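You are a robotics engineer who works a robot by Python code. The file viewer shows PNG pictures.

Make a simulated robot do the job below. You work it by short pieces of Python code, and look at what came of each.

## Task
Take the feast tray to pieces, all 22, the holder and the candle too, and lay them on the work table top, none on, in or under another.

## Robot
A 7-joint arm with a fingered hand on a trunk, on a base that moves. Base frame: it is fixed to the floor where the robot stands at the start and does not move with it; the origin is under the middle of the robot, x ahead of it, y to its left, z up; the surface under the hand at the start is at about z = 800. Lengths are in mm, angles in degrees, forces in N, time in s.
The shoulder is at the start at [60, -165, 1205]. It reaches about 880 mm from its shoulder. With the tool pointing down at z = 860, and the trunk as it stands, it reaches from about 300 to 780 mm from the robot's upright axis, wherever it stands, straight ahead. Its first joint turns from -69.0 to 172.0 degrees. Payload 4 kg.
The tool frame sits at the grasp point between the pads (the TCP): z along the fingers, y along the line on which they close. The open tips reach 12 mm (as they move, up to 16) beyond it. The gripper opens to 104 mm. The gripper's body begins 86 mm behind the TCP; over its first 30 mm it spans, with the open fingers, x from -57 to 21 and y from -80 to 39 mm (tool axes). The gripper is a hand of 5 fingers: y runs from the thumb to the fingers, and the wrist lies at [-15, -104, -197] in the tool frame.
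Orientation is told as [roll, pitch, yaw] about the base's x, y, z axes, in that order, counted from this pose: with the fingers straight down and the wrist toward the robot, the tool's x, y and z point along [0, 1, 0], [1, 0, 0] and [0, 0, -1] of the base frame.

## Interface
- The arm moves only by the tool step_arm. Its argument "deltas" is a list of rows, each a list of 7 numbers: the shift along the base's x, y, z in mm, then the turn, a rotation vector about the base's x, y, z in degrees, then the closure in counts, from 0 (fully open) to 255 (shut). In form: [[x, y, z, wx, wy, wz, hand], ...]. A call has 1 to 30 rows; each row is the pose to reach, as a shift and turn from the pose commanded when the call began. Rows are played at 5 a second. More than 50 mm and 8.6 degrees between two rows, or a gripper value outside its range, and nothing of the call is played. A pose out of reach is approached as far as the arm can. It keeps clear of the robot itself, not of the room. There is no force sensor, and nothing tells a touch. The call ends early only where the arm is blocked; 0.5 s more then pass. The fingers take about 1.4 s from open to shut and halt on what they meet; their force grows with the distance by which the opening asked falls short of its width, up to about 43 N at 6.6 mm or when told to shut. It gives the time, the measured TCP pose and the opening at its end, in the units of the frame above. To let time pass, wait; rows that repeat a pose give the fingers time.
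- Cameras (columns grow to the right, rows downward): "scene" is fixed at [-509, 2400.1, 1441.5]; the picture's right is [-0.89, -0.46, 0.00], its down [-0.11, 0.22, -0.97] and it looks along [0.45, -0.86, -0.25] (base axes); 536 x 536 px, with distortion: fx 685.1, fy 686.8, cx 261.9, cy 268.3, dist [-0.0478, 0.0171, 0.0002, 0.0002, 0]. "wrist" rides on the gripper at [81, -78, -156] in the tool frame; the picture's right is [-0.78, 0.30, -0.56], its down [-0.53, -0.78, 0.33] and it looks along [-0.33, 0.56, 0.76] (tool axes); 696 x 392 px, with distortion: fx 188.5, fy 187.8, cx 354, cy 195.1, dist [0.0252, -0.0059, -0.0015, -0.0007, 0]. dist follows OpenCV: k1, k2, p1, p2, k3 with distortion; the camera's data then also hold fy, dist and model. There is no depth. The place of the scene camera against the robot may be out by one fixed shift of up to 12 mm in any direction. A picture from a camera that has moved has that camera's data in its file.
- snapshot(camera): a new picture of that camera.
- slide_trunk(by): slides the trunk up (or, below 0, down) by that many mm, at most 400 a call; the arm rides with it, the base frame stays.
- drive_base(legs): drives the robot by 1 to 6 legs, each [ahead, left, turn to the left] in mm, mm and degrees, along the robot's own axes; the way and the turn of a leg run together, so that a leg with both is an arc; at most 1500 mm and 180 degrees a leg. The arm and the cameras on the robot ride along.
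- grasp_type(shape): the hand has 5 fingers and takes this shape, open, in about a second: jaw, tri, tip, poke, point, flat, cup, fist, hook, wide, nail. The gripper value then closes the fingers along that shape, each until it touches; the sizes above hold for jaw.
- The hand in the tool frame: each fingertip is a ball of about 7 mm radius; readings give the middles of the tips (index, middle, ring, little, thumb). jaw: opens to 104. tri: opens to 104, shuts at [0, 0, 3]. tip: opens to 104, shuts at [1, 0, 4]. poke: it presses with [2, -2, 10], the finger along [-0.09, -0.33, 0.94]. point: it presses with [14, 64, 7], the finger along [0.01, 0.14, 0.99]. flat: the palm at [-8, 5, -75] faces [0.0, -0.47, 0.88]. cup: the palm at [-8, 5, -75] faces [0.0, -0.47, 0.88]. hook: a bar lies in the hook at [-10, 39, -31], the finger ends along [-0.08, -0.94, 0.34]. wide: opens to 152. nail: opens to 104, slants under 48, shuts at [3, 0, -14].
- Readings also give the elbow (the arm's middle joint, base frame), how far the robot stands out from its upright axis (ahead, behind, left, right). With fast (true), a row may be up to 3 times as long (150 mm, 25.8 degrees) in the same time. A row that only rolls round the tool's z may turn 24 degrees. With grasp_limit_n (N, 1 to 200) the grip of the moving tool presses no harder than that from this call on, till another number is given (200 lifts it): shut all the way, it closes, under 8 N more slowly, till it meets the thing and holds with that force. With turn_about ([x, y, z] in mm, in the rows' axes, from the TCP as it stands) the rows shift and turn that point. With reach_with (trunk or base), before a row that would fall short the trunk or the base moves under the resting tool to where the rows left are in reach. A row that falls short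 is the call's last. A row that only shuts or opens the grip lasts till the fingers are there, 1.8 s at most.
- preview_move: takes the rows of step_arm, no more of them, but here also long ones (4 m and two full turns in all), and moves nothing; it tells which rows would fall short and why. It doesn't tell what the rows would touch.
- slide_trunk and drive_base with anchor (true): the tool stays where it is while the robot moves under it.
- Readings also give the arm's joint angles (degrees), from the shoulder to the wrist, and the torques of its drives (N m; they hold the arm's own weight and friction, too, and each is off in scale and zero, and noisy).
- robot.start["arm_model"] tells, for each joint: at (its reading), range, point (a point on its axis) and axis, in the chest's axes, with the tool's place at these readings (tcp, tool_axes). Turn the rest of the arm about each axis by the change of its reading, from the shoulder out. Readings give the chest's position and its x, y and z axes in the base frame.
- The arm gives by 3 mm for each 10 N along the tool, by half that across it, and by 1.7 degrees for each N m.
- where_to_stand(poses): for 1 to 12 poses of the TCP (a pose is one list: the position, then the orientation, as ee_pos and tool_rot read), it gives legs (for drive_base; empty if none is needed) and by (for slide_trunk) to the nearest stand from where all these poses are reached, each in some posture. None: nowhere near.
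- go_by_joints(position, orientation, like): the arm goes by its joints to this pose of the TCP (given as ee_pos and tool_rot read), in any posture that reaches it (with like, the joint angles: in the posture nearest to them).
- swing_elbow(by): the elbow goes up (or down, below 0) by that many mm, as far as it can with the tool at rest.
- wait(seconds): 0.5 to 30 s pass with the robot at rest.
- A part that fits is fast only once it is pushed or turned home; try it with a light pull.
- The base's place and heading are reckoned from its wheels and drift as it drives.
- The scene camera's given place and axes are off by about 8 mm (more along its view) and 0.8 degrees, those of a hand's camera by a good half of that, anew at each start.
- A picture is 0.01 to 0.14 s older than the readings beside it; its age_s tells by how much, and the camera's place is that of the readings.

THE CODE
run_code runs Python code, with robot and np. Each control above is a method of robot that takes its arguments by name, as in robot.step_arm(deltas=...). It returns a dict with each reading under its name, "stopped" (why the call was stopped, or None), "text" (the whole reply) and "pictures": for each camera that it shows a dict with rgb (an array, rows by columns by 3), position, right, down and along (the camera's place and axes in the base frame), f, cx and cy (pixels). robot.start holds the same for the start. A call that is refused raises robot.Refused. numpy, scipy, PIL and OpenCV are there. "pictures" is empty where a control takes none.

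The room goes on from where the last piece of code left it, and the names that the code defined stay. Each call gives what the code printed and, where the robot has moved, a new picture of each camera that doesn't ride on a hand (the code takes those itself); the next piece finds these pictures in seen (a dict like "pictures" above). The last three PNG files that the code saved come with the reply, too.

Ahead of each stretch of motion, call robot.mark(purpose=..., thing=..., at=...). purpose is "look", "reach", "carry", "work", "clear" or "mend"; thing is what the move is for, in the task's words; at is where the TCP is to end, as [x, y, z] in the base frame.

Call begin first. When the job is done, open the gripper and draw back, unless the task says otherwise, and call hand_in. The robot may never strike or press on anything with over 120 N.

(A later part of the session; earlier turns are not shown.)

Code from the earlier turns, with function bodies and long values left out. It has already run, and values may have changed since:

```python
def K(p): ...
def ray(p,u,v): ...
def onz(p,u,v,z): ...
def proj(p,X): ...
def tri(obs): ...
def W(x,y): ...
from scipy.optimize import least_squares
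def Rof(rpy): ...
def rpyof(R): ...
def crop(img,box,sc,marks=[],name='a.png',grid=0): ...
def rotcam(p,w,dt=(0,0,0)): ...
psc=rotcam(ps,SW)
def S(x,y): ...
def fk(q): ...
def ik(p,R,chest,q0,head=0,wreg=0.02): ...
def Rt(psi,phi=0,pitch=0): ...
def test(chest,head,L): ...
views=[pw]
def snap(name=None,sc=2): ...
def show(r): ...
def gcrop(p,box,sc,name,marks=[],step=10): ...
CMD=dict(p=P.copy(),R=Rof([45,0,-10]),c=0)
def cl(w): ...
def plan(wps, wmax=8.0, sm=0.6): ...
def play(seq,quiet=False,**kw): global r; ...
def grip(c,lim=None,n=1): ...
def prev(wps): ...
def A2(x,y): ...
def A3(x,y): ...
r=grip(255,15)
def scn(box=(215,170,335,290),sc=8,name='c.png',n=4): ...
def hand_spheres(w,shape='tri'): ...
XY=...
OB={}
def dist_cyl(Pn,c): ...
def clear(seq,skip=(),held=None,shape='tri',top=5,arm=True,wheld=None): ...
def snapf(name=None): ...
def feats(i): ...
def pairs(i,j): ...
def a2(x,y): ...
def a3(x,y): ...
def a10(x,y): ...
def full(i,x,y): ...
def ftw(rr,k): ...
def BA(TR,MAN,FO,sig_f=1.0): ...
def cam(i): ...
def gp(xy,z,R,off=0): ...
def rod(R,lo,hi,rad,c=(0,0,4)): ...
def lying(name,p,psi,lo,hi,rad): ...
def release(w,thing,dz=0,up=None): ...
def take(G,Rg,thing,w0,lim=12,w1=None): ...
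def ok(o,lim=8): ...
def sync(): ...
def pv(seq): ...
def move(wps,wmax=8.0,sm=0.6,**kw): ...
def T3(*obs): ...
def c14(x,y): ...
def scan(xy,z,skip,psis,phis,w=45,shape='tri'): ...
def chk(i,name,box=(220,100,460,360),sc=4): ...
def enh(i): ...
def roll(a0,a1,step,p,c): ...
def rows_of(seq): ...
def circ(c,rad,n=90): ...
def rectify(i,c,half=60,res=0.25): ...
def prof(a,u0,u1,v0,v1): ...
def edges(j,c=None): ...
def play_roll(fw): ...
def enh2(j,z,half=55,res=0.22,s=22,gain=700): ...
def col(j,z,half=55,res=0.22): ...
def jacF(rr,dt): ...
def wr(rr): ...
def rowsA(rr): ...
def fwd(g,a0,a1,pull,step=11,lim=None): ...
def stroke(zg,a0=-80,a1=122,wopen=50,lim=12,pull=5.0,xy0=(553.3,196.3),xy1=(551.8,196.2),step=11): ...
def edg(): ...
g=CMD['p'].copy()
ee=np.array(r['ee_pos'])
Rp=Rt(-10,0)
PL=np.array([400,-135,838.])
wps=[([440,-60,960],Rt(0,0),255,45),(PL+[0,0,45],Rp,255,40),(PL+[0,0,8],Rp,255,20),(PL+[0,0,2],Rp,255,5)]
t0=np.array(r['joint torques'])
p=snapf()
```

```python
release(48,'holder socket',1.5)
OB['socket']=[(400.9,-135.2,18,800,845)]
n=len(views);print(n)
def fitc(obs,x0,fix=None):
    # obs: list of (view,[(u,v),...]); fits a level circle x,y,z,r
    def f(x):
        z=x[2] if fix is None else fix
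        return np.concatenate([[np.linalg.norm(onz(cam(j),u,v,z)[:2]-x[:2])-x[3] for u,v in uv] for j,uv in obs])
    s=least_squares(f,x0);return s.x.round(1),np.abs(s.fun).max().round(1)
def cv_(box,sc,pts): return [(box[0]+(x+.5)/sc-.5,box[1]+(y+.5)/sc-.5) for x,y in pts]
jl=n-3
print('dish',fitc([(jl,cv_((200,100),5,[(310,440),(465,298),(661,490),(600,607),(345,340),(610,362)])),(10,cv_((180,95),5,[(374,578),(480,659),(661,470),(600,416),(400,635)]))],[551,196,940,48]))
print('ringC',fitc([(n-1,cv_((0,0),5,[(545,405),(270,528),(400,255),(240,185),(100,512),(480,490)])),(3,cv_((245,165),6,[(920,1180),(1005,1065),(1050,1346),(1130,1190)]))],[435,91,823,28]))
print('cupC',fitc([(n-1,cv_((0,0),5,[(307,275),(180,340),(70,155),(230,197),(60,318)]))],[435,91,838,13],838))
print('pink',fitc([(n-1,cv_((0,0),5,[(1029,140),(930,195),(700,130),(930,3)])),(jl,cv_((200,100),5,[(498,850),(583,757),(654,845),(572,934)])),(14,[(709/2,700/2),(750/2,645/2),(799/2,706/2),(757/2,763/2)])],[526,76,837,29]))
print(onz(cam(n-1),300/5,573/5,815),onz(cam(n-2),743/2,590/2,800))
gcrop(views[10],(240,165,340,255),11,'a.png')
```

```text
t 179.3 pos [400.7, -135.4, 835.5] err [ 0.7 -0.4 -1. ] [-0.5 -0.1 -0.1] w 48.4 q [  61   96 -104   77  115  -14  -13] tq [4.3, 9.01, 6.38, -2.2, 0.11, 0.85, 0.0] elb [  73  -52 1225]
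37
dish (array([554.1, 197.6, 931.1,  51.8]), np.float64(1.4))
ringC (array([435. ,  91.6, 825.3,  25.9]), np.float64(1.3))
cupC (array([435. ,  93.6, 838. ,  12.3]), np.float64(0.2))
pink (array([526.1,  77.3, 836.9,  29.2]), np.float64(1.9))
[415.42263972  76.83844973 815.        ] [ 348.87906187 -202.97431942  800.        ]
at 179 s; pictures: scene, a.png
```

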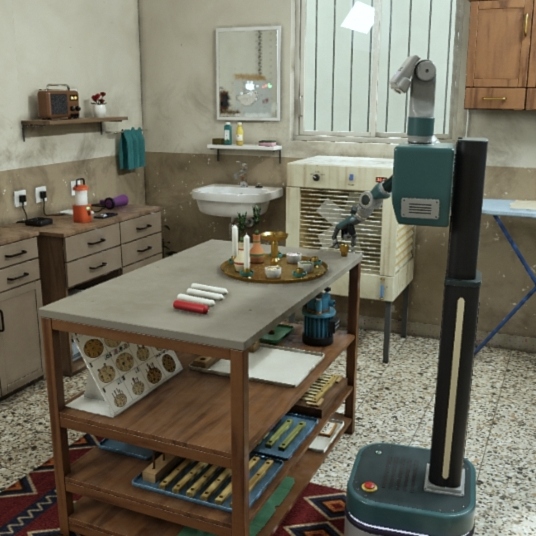

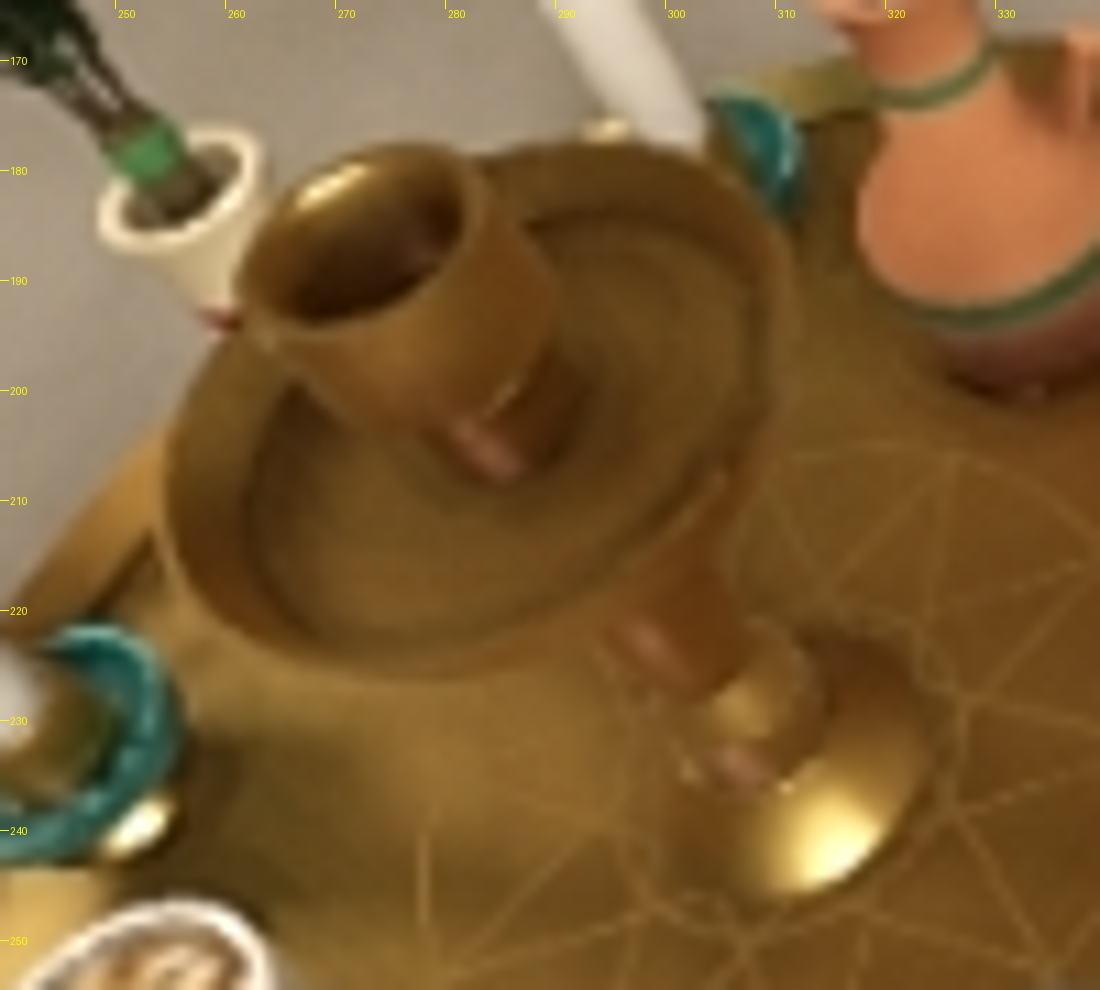

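```python
OB['dish']=[(*XY['c'],51,922,937)]
robot.mark(purpose='clear',thing='holder socket',at=[410,-120,910])
move([([402,-133,875],None,cl(56),25),([415,-100,930],Rt(-5,0),cl(70),40)],quiet=True)
robot.mark(purpose='reach',thing='holder dish',at=[551.5,196,936])
r=robot.grasp_type(shape='wide');CMD['c']=0;print(r['fingertips'],r['width'])
def clw(w): return 255*(1-w/152.)
Rg=Rt(17,0)
move([([490,90,1000],Rt(10,0),clw(125),48),([548,190,1000],Rg,clw(120),35),([551.5,196,975],Rg,clw(120),20)]);print(r['fingertips'])
p=snapf('a.png');scn((225,180,335,280),9);
```

```text
[[6.5, 81.7, -13.5], [-11.2, 81.6, -12.4], [-30.9, 79.1, -13.8], [-46.0, 67.8, -27.4], [-2.6, -83.0, -15.0]] 151.6
t 185.6 pos [551.4, 196.6, 974.3] err [-0.1  0.6 -0.7] [-0.2 -0.3 -0.3] w 120.7 q [ 68  74 -74  97  71 -51  21] tq [12.0, 4.25, 8.8, 0.12, -0.3, 0.68, 0.06] elb [ 191  -10 1187]
[[5.4, 67.9, -3.0], [-10.9, 66.5, -1.2], [-26.7, 67.0, -4.4], [-42.9, 65.1, -25.4], [-0.1, -66.4, -2.8]]
at 186 s; pictures: scene, a.png, c.png
```

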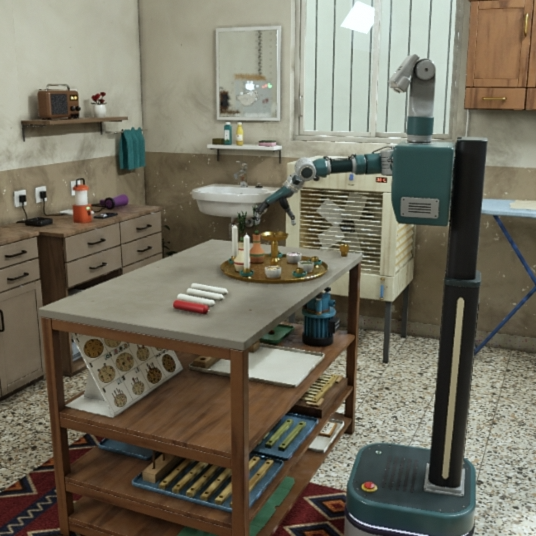

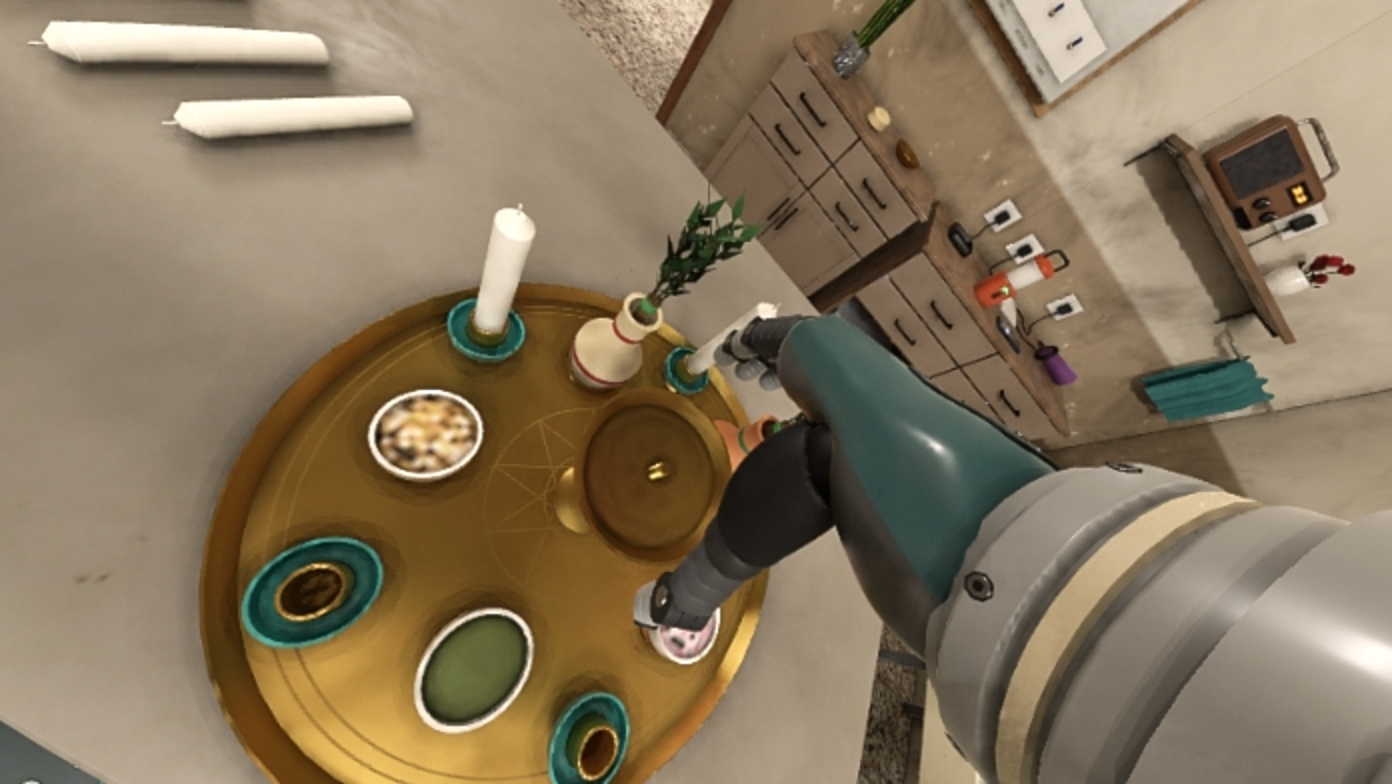

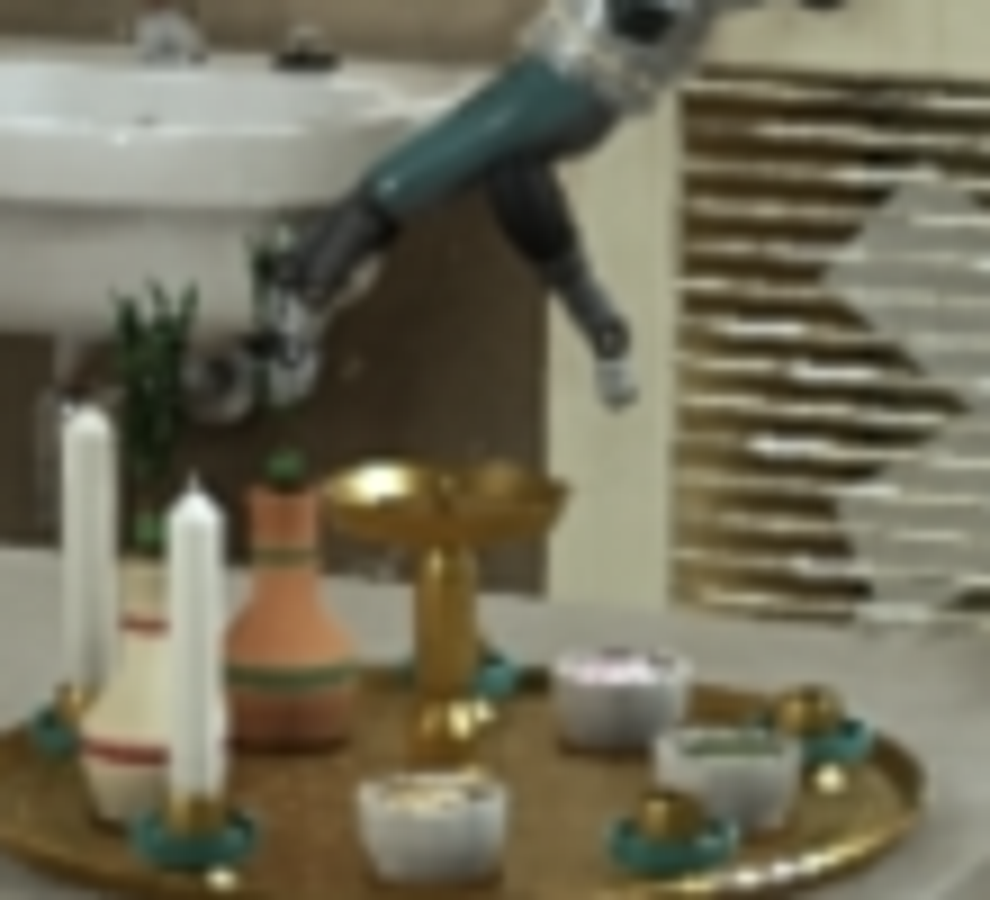

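```python
j=len(views)-1
print(fitc([(j,[(x/2-.25,y/2-.25) for x,y in [(575,470),(640,390),(729,460),(668,562),(600,535),(700,405)]]),(jl,cv_((200,100),5,[(310,440),(465,298),(661,490),(600,607),(345,340),(610,362)])),(10,cv_((240,165),11,[(160,500),(410,681),(790,280),(600,142),(225,635)]))],[551,196,940,48]))
print((proj(psc,[[551.5,196,936],[551.5,196,924]])-[225,180]+.5)*9)
G=np.array([551.5,196,935.])
move([(G+[0,0,10],Rg,clw(118),20),(G,Rg,clw(114),10)],quiet=True)
grip(255,10);t0=np.array(r['joint torques']);print(r['fingertips'])
robot.mark(purpose='work',thing='holder dish',at=[551.5,196,943])
move([(G+[0,0,7],Rg,255,4)]);print(jacF(r,np.array(r['joint torques'])-t0),r['fingertips'])
p=snapf();gcrop(p,(260,140,440,320),5,'a.png');scn((225,180,335,280),9);
```

```text
(array([553. , 197.5, 932.8,  51.4]), np.float64(2.1))
[[436.70223571 487.57979486]
 [436.485583   516.69436852]]
t 188.4 pos [552.7, 195.0, 934.8] err [ 1.2 -1.  -0.2] [-0.2 -0.4 -0.3] w 93.0 q [ 64  72 -76  95  68 -46  22] tq [11.28, 5.81, 7.5, 0.03, -0.15, 0.17, -0.05] elb [ 190  -11 1178]
[[5.9, 56.0, 3.8], [-10.8, 54.5, 4.9], [-28.2, 49.3, -0.5], [-43.6, 48.9, -15.0], [0.0, -57.0, 1.6]]
t 189.5 pos [554.4, 197.3, 942.2] err [2.9 1.3 0.2] [-0.2 -0.5 -0.1] w 89.4 q [ 65  73 -75  96  68 -46  23] tq [9.97, 7.19, 6.53, 0.96, 0.33, -0.66, -0.08] elb [ 190   -9 1177]
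[-6.1 -0.8  1.4] [[5.8, 51.0, 4.3], [-11.1, 51.5, 3.3], [-26.8, 46.4, -0.1], [-43.5, 48.0, -13.7], [-0.6, -40.9, 4.9]]
at 190 s; pictures: scene, a.png, c.png
```

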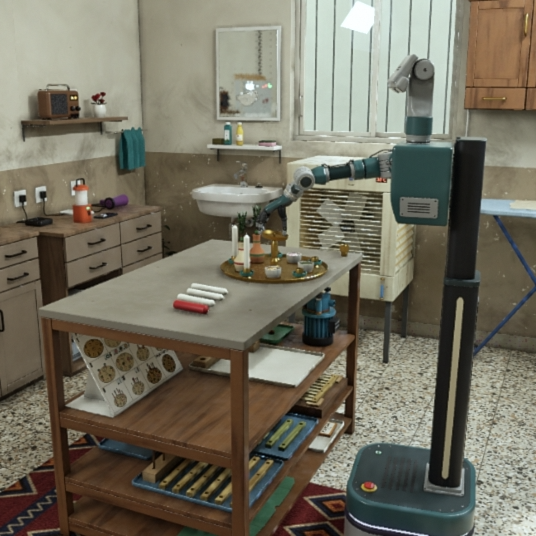

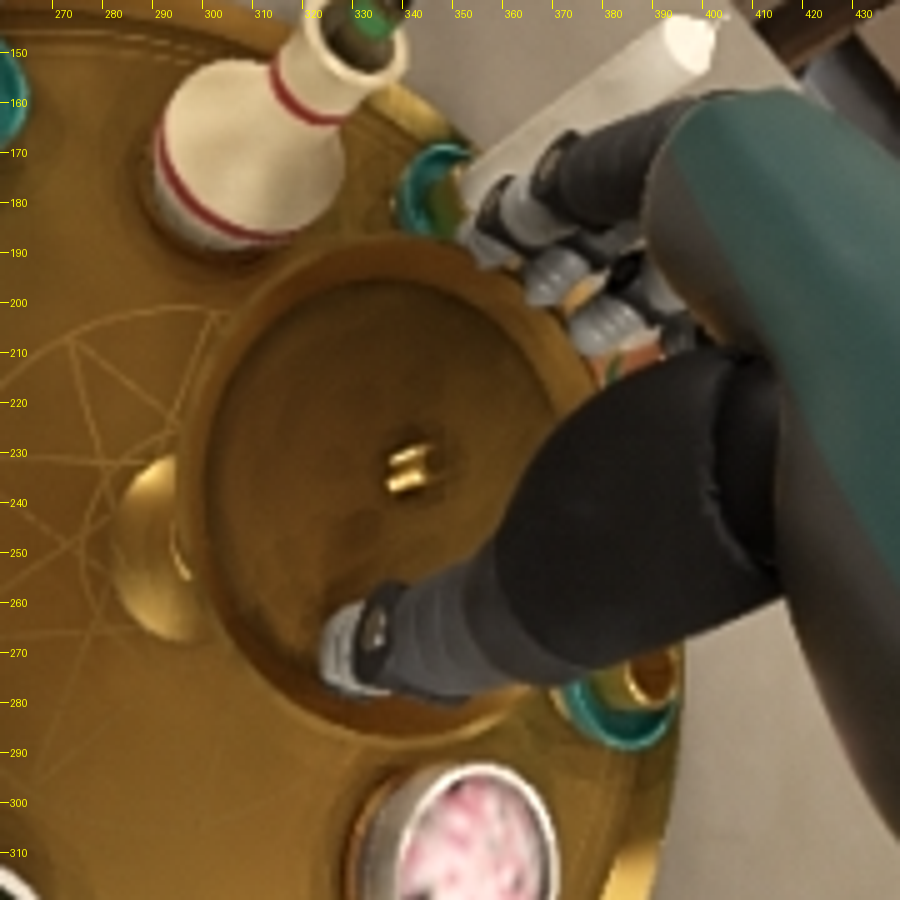

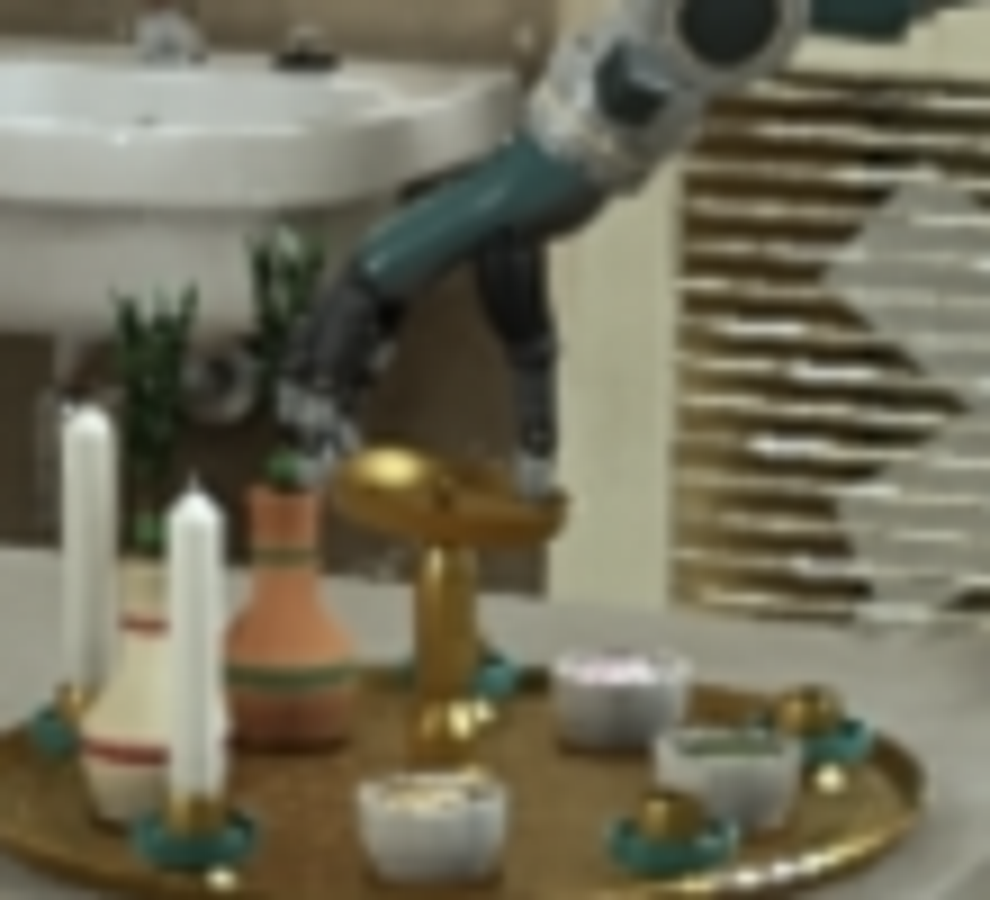

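```python
robot.mark(purpose='mend',thing='holder dish',at=[551.5,196,928])
yt=Rg[:,1];p0=CMD['p'].copy()
seq=[(p0+yt*5,Rg,clw(84)),(p0+yt*11+[0,0,1],Rg,clw(93)),(p0+yt*12+[0,0,4],Rg,clw(96)),(p0+yt*11+[0,0,10],Rg,clw(100)),(p0+yt*5+[0,0,13],Rg,clw(112)),(p0+[0,0,10],Rg,clw(122))]
assert pv(seq);play(seq);print(r['fingertips'])
p=snapf();gcrop(p,(260,140,440,320),5,'a.png');a=scn((225,180,335,280),9);print(prof(a,264,268,228,244).round())
```

```text
t 191.7 pos [550.6, 196.9, 952.1] err [-0.9  0.9  0.1] [-0.1 -0.3 -0.2] w 131.5 q [ 65  73 -74  97  69 -48  22] tq [11.66, 5.74, 8.41, 0.57, -0.33, 0.88, 0.08] elb [ 191   -9 1180]
[[6.3, 66.8, -2.3], [-11.5, 68.2, -1.1], [-28.1, 68.4, -4.7], [-41.7, 65.3, -25.2], [1.1, -69.2, -2.7]]
[ 44.  44.  43.  93. 192. 225. 213. 141.  74.  62.  63.  63.  57.  60.  72.  83.]
at 192 s; pictures: scene, a.png, c.png
```

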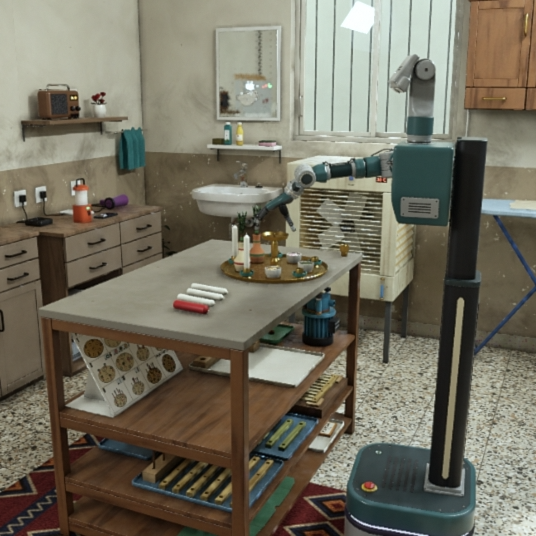

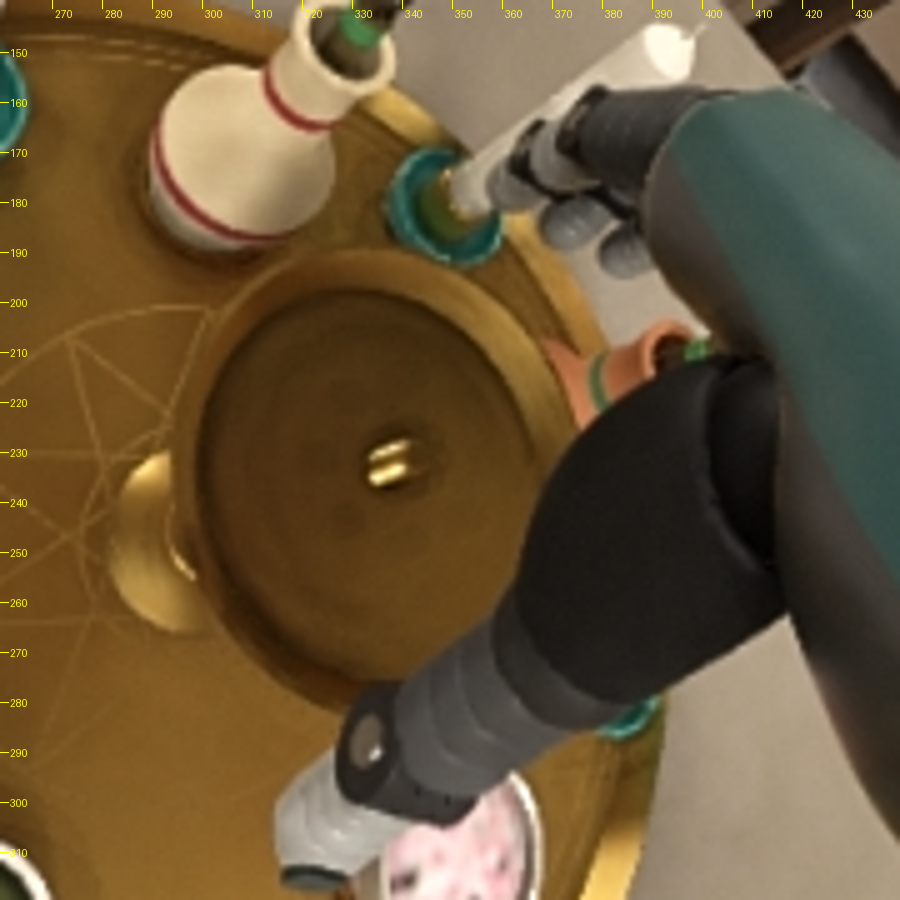

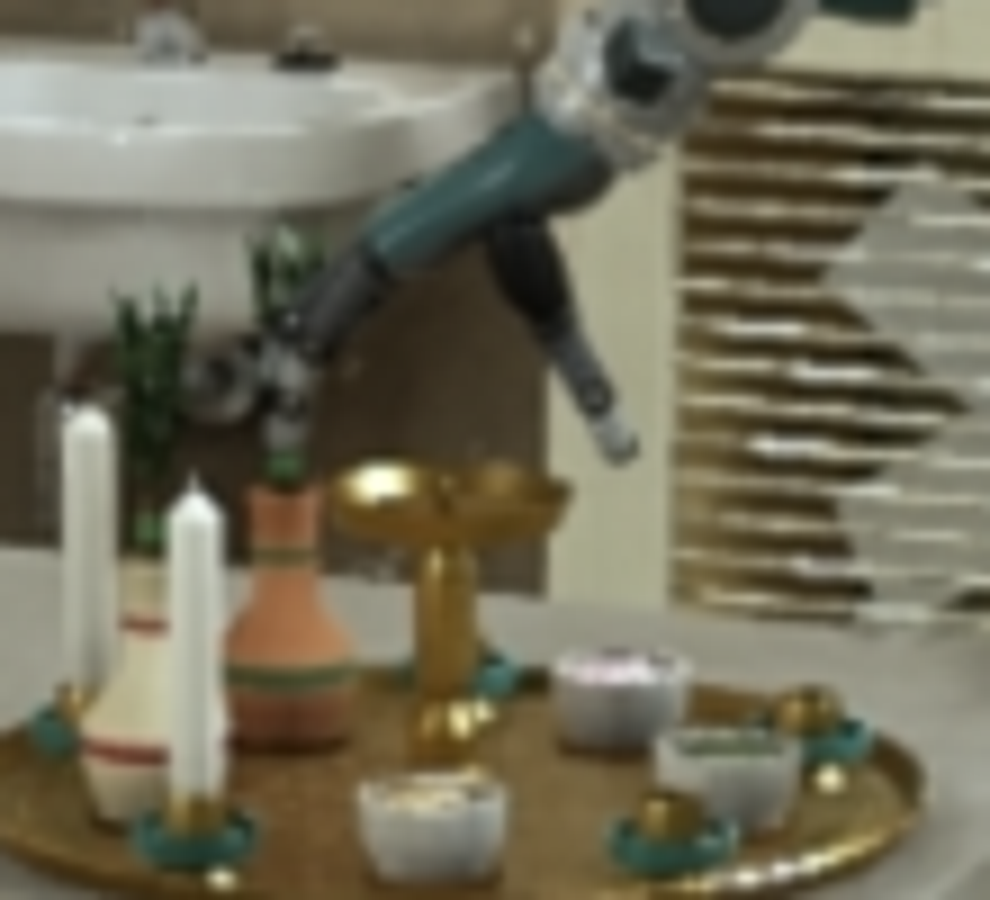

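```python
G=np.array([551.5,196,928.])
move([(G+[0,0,8],Rg,clw(118),15),(G,Rg,clw(114),8)],quiet=True)
grip(clw(80),9);t0=np.array(r['joint torques']);print(r['fingertips'])
p=snapf();gcrop(p,(260,140,440,320),5,'b.png')
robot.mark(purpose='work',thing='holder dish',at=[551.5,196,950])
move([(G+[0,0,6],Rg,None,4)]);F=jacF(r,np.array(r['joint torques'])-t0);print(F,r['fingertips'])
p=snapf();gcrop(p,(260,140,440,320),5,'a.png');scn((225,180,335,280),9);
```

```text
t 193.8 pos [552.5, 196.5, 928.4] err [1.  0.5 0.4] [-0.1 -0.3 -0.2] w 109.2 q [ 63  72 -75  95  67 -45  23] tq [11.12, 6.84, 7.92, 0.96, -0.18, 0.49, 0.06] elb [ 189  -10 1172]
[[6.0, 58.7, 1.6], [-11.1, 54.9, 3.7], [-27.5, 50.1, -0.7], [-43.1, 49.0, -14.5], [-0.3, -65.5, -2.5]]
t 194.9 pos [552.7, 197.0, 933.0] err [ 1.2  1.  -1. ] [-0.1 -0.3 -0.2] w 94.7 q [ 63  72 -75  96  68 -46  23] tq [12.39, 7.74, 8.56, 0.53, -0.23, 0.25, -0.02] elb [ 190   -7 1174]
[-2.  -1.7  2.9] [[6.4, 57.0, 4.0], [-11.1, 54.9, 3.7], [-28.2, 49.9, 0.5], [-43.1, 49.0, -14.5], [1.5, -58.2, 2.2]]
at 195 s; pictures: scene, b.png, a.png, c.png
```

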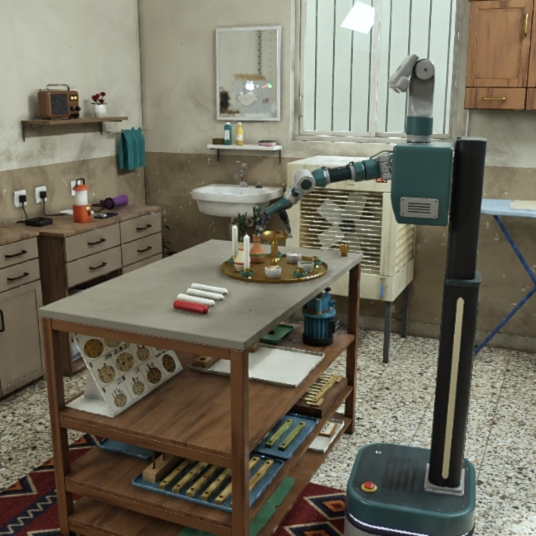

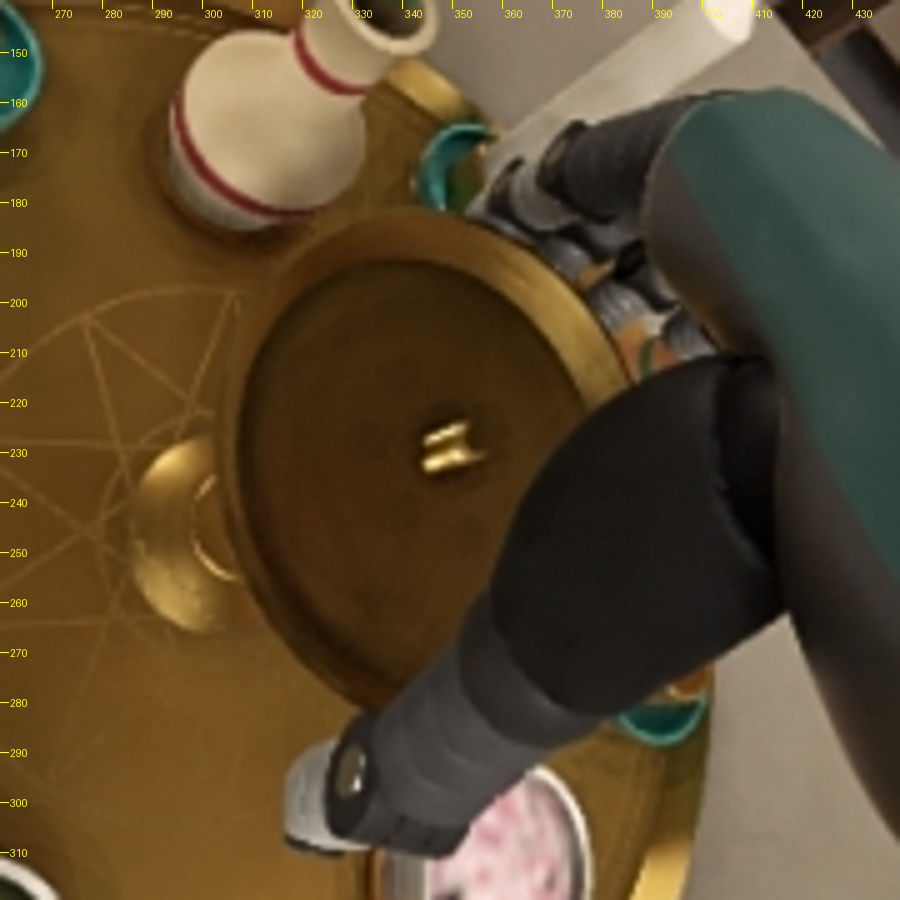

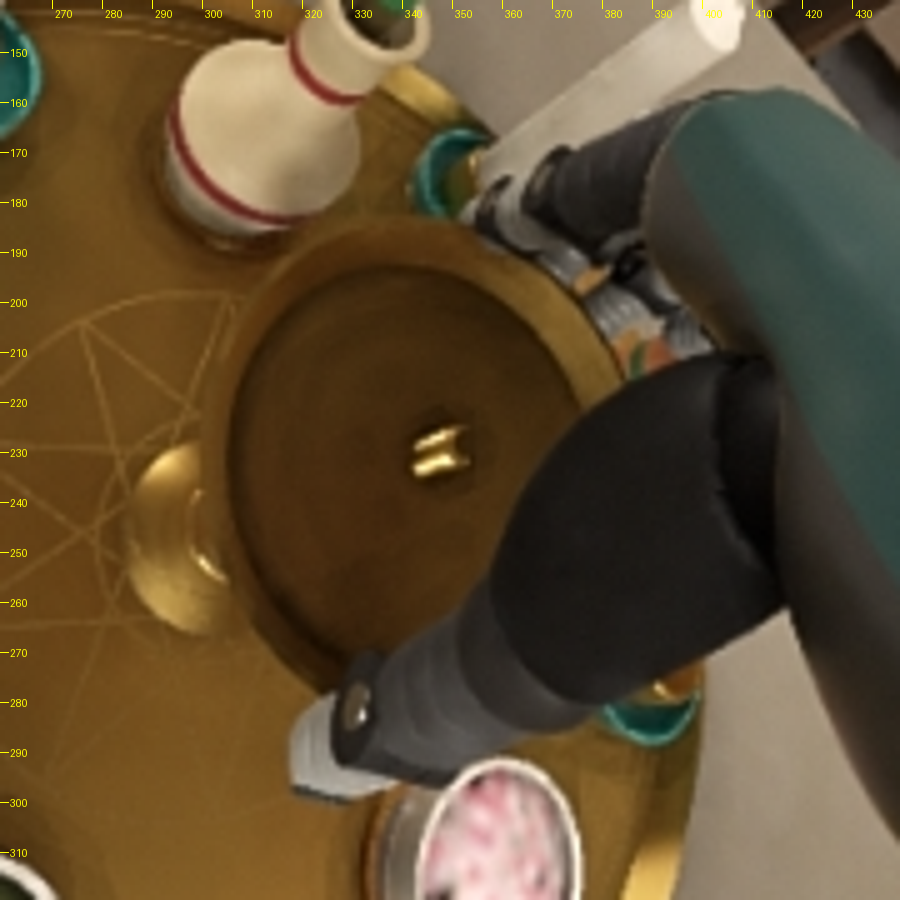

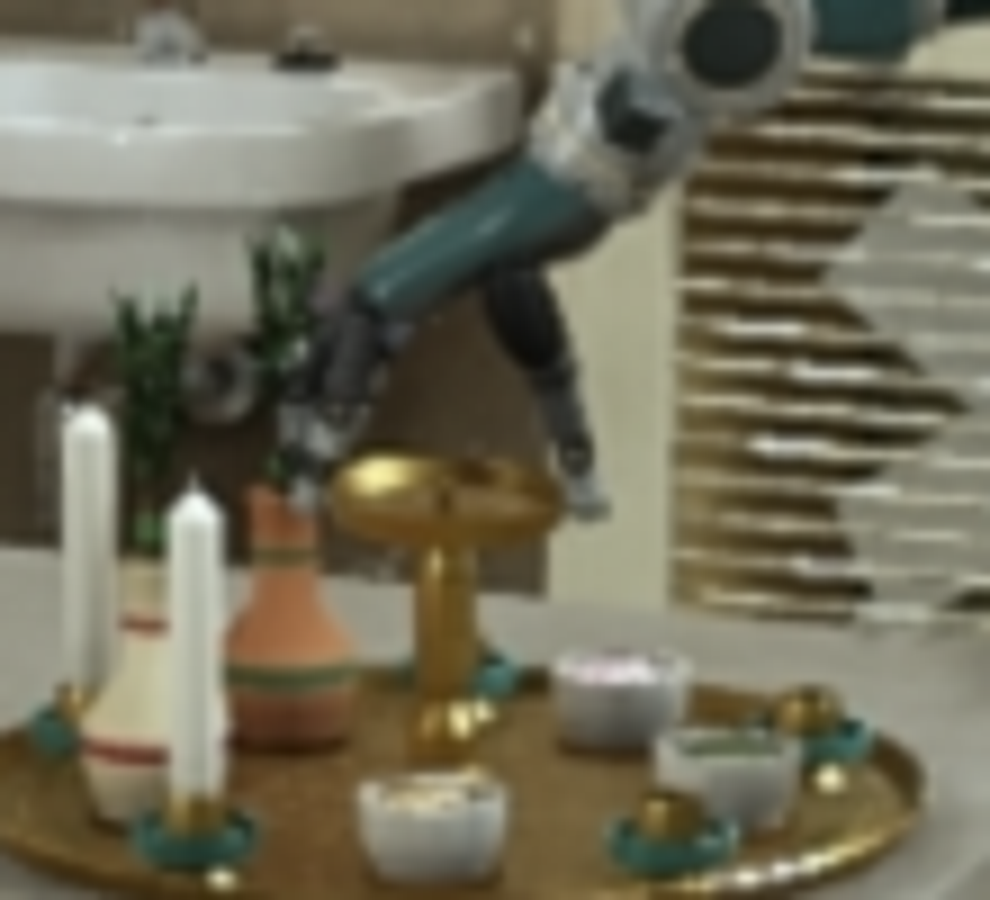

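```python
move([(G+[0,0,10.5],Rg,None,3)],grasp_limit_n=12);F=jacF(r,np.array(r['joint torques'])-t0);print(F,r['fingertips'])
p=snapf();gcrop(p,(260,140,440,320),5,'a.png');scn((245,205,305,255),16);
```

```text
t 195.9 pos [555.6, 198.3, 939.9] err [4.1 2.3 1.4] [-0.2 -0.5 -0.2] w 92.2 q [ 64  72 -74  96  68 -46  22] tq [9.19, 7.65, 5.67, 0.83, 0.13, -0.87, -0.07] elb [ 191   -9 1177]
[-6.  -2.2 -1.5] [[5.4, 52.1, 4.7], [-10.0, 51.0, 3.8], [-28.1, 48.8, 0.1], [-43.1, 49.0, -14.5], [0.0, -44.8, 4.2]]
at 196 s; pictures: scene, a.png, c.png
```

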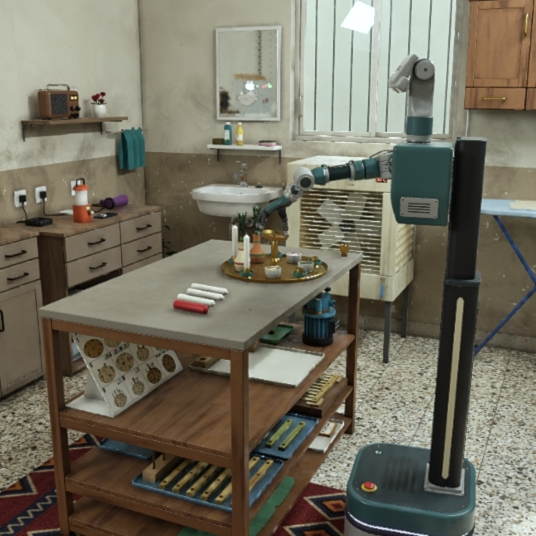

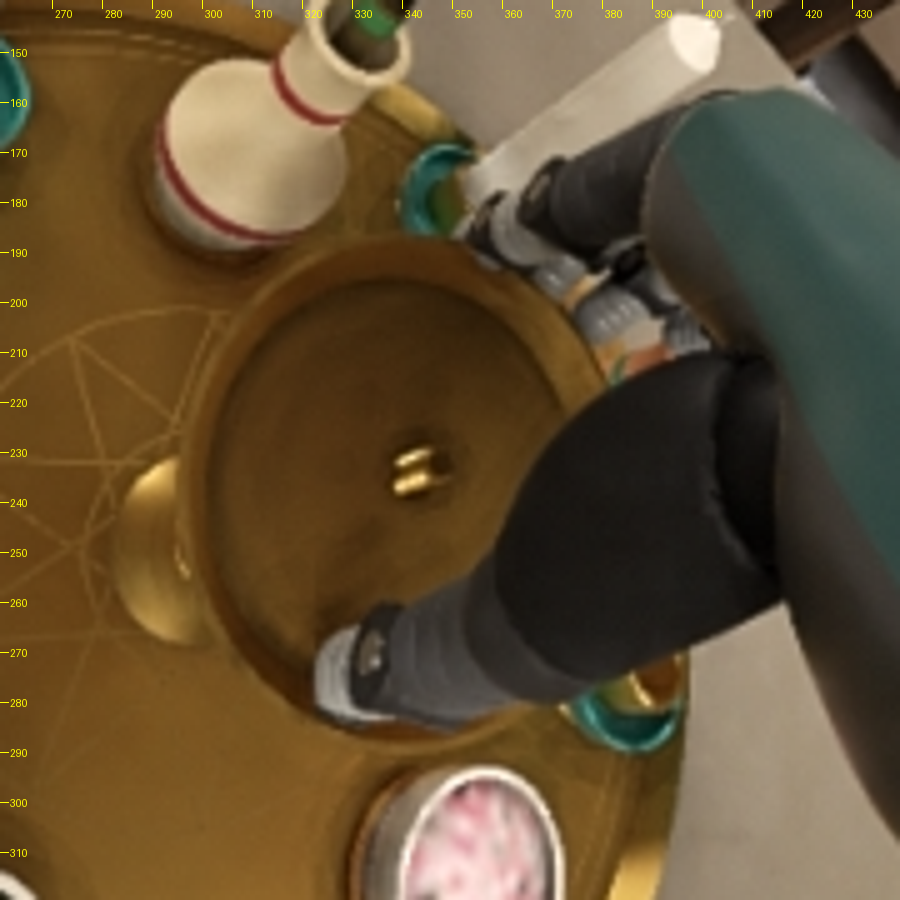

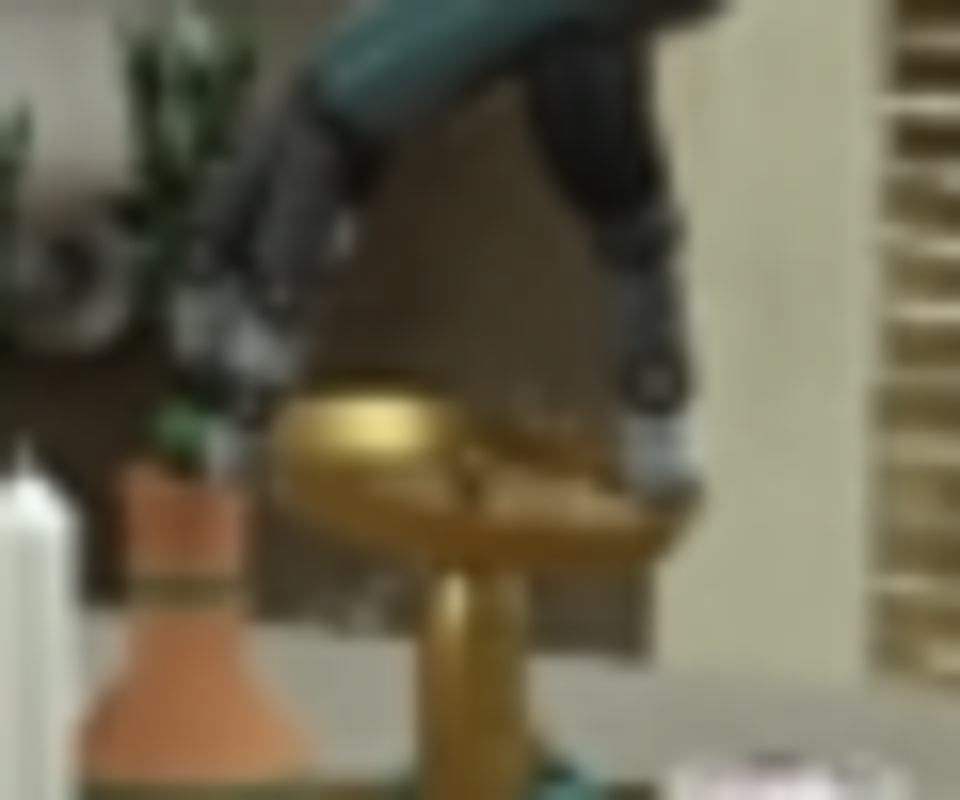

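```python
_plan=plan
def plan(wps,wmax=8.0,sm=0.6):
    seq=_plan(wps,wmax,sm);out=[];c=CMD['c'];cf=seq[-1][2]
    for p,R,ci in seq:
        if abs(ci-cf)<9 and abs(cf-c)>=9: c=cf
        elif abs(ci-c)>=9 and abs(ci-cf)>=9: c=ci
        out.append((p,R,c))
    return out
robot.mark(purpose='mend',thing='holder dish',at=[551.5,196,928])
p0=CMD['p'].copy();Rg=Rt(17,0,-3.5);R1=Rt(17,0)
G=np.array([551.5,196,928.])+Rg[:,0]*2.5
seq=[(p0+yt*5,R1,clw(86)),(p0+yt*10+[0,0,2],R1,clw(94)),(p0+yt*11+[0,0,7],R1,clw(94)),(p0+yt*10+[0,0,13],R1,clw(100)),(p0+yt*4+[0,0,15],R1,clw(112)),(p0+[0,0,13],Rt(17,0,-1.5),clw(119)),
(G+[0,0,18],Rg,clw(119)),(G+[0,0,9],Rg,clw(119)),(G+[0,0,3],Rg,clw(119)),(G,Rg,clw(119))]
assert pv(seq);play(seq);print(r['fingertips'])
scn((245,205,305,255),12,'b.png')
grip(255,12);print(r['fingertips']);t0=np.array(r['joint torques'])
p=snapf();gcrop(p,(260,140,440,320),5,'a.png');scn((245,205,305,255),16);
```

```text
t 198.3 pos [551.8, 198.7, 928.6] err [1.  0.3 0.6] [-0.3 -0.2 -0.4] w 117.1 q [ 61  74 -74  98  63 -41  26] tq [11.43, 6.07, 8.45, 0.81, -0.33, 0.83, 0.07] elb [ 184  -15 1172]
[[6.1, 65.7, -0.8], [-11.0, 66.7, -0.3], [-28.1, 67.1, -4.2], [-43.3, 64.4, -24.0], [-0.2, -67.0, -2.5]]
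t 199.6 pos [551.4, 199.4, 930.4] err [0.6 1.  2.4] [-0.4 -0.2 -0.3] w 98.6 q [ 61  74 -74  98  64 -41  26] tq [10.04, 6.79, 7.23, 0.35, -0.21, 0.37, -0.01] elb [ 184  -13 1174]
[[5.8, 57.3, 2.0], [-11.5, 55.4, 3.8], [-27.6, 52.0, 0.5], [-43.2, 59.6, -20.9], [0.2, -59.1, 2.6]]
at 200 s; pictures: scene, b.png, a.png, c.png
```

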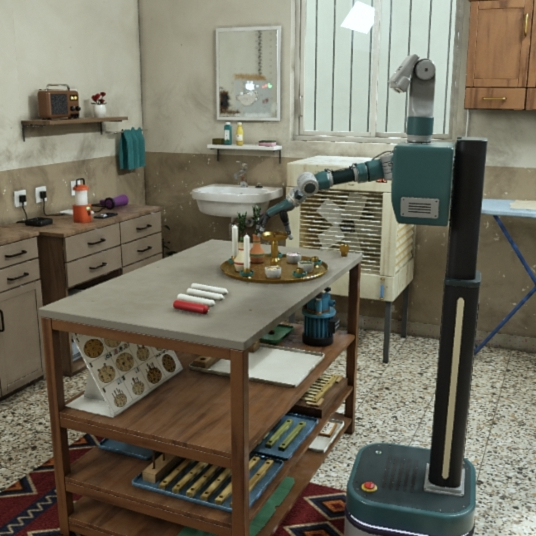

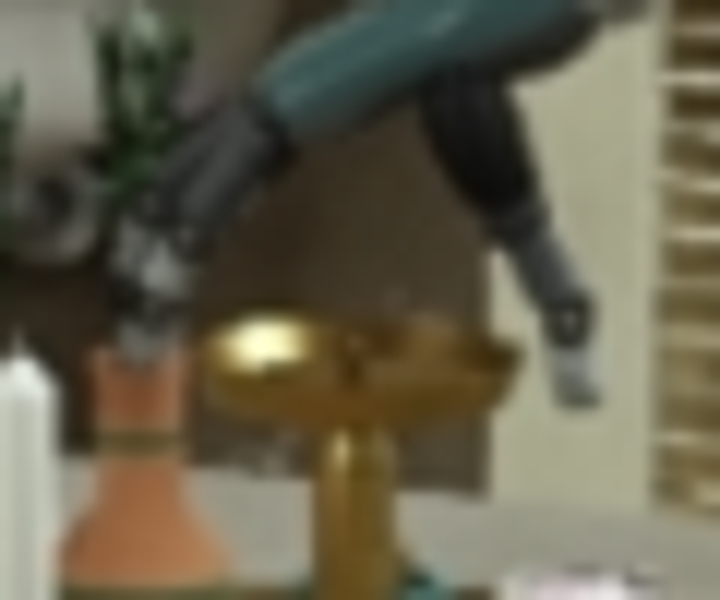

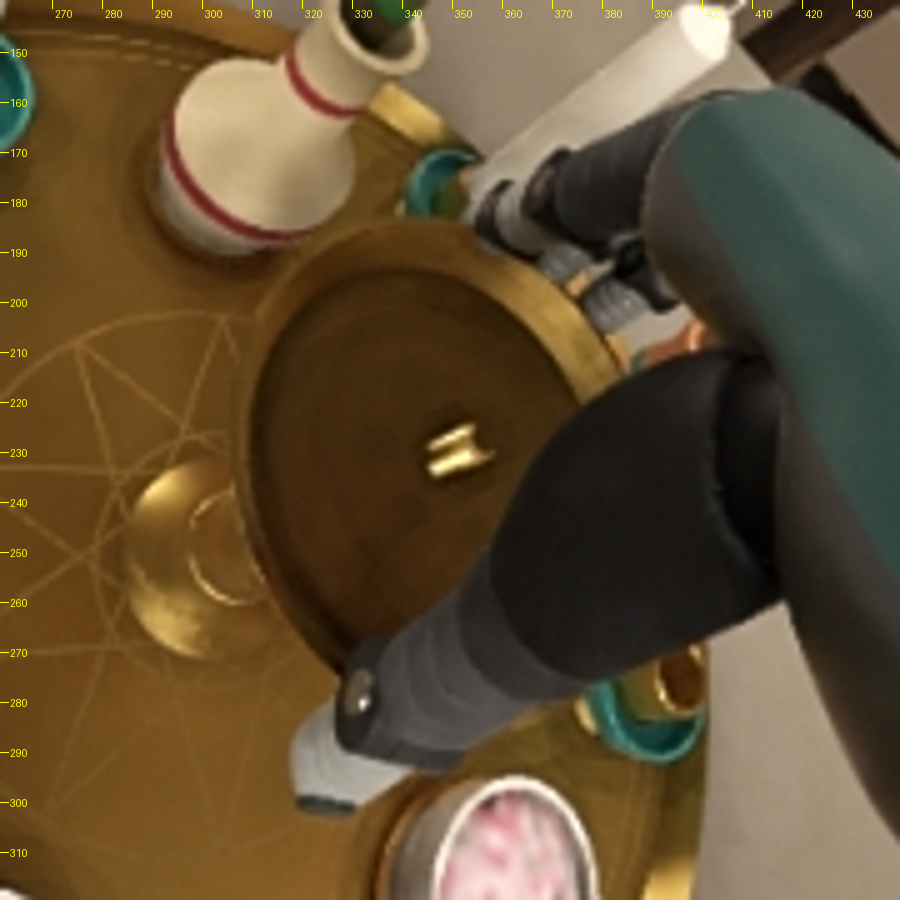

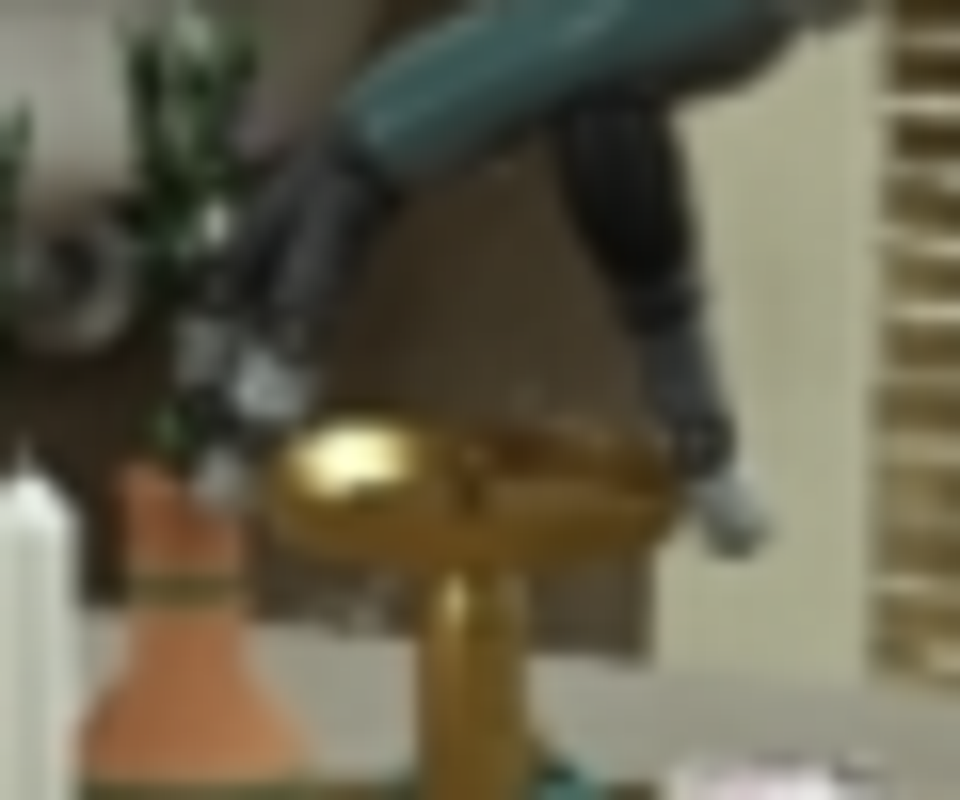

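```python
robot.mark(purpose='work',thing='holder dish',at=[551.5,198,950])
G2=np.array([551.2,199.2,928.])
move([(G2+[0,0,8],Rg,None,3)]);F=jacF(r,np.array(r['joint torques'])-t0);print(F,r['fingertips'])
p=snapf();gcrop(p,(260,140,440,320),5,'a.png');scn((245,205,305,255),16);
```

```text
t 200.9 pos [550.0, 200.3, 936.3] err [-1.2  1.1  0.3] [-0.4 -0.2 -0.4] w 99.4 q [ 61  74 -74  98  64 -42  26] tq [12.55, 6.75, 9.33, 0.84, -0.4, 0.88, 0.08] elb [ 182  -12 1174]
[0.4 0.1 4.4] [[5.8, 57.3, 2.0], [-11.1, 56.5, 4.2], [-27.6, 52.0, 0.5], [-43.0, 58.9, -21.8], [-0.8, -57.9, 2.4]]
at 201 s; pictures: scene, a.png, c.png
```

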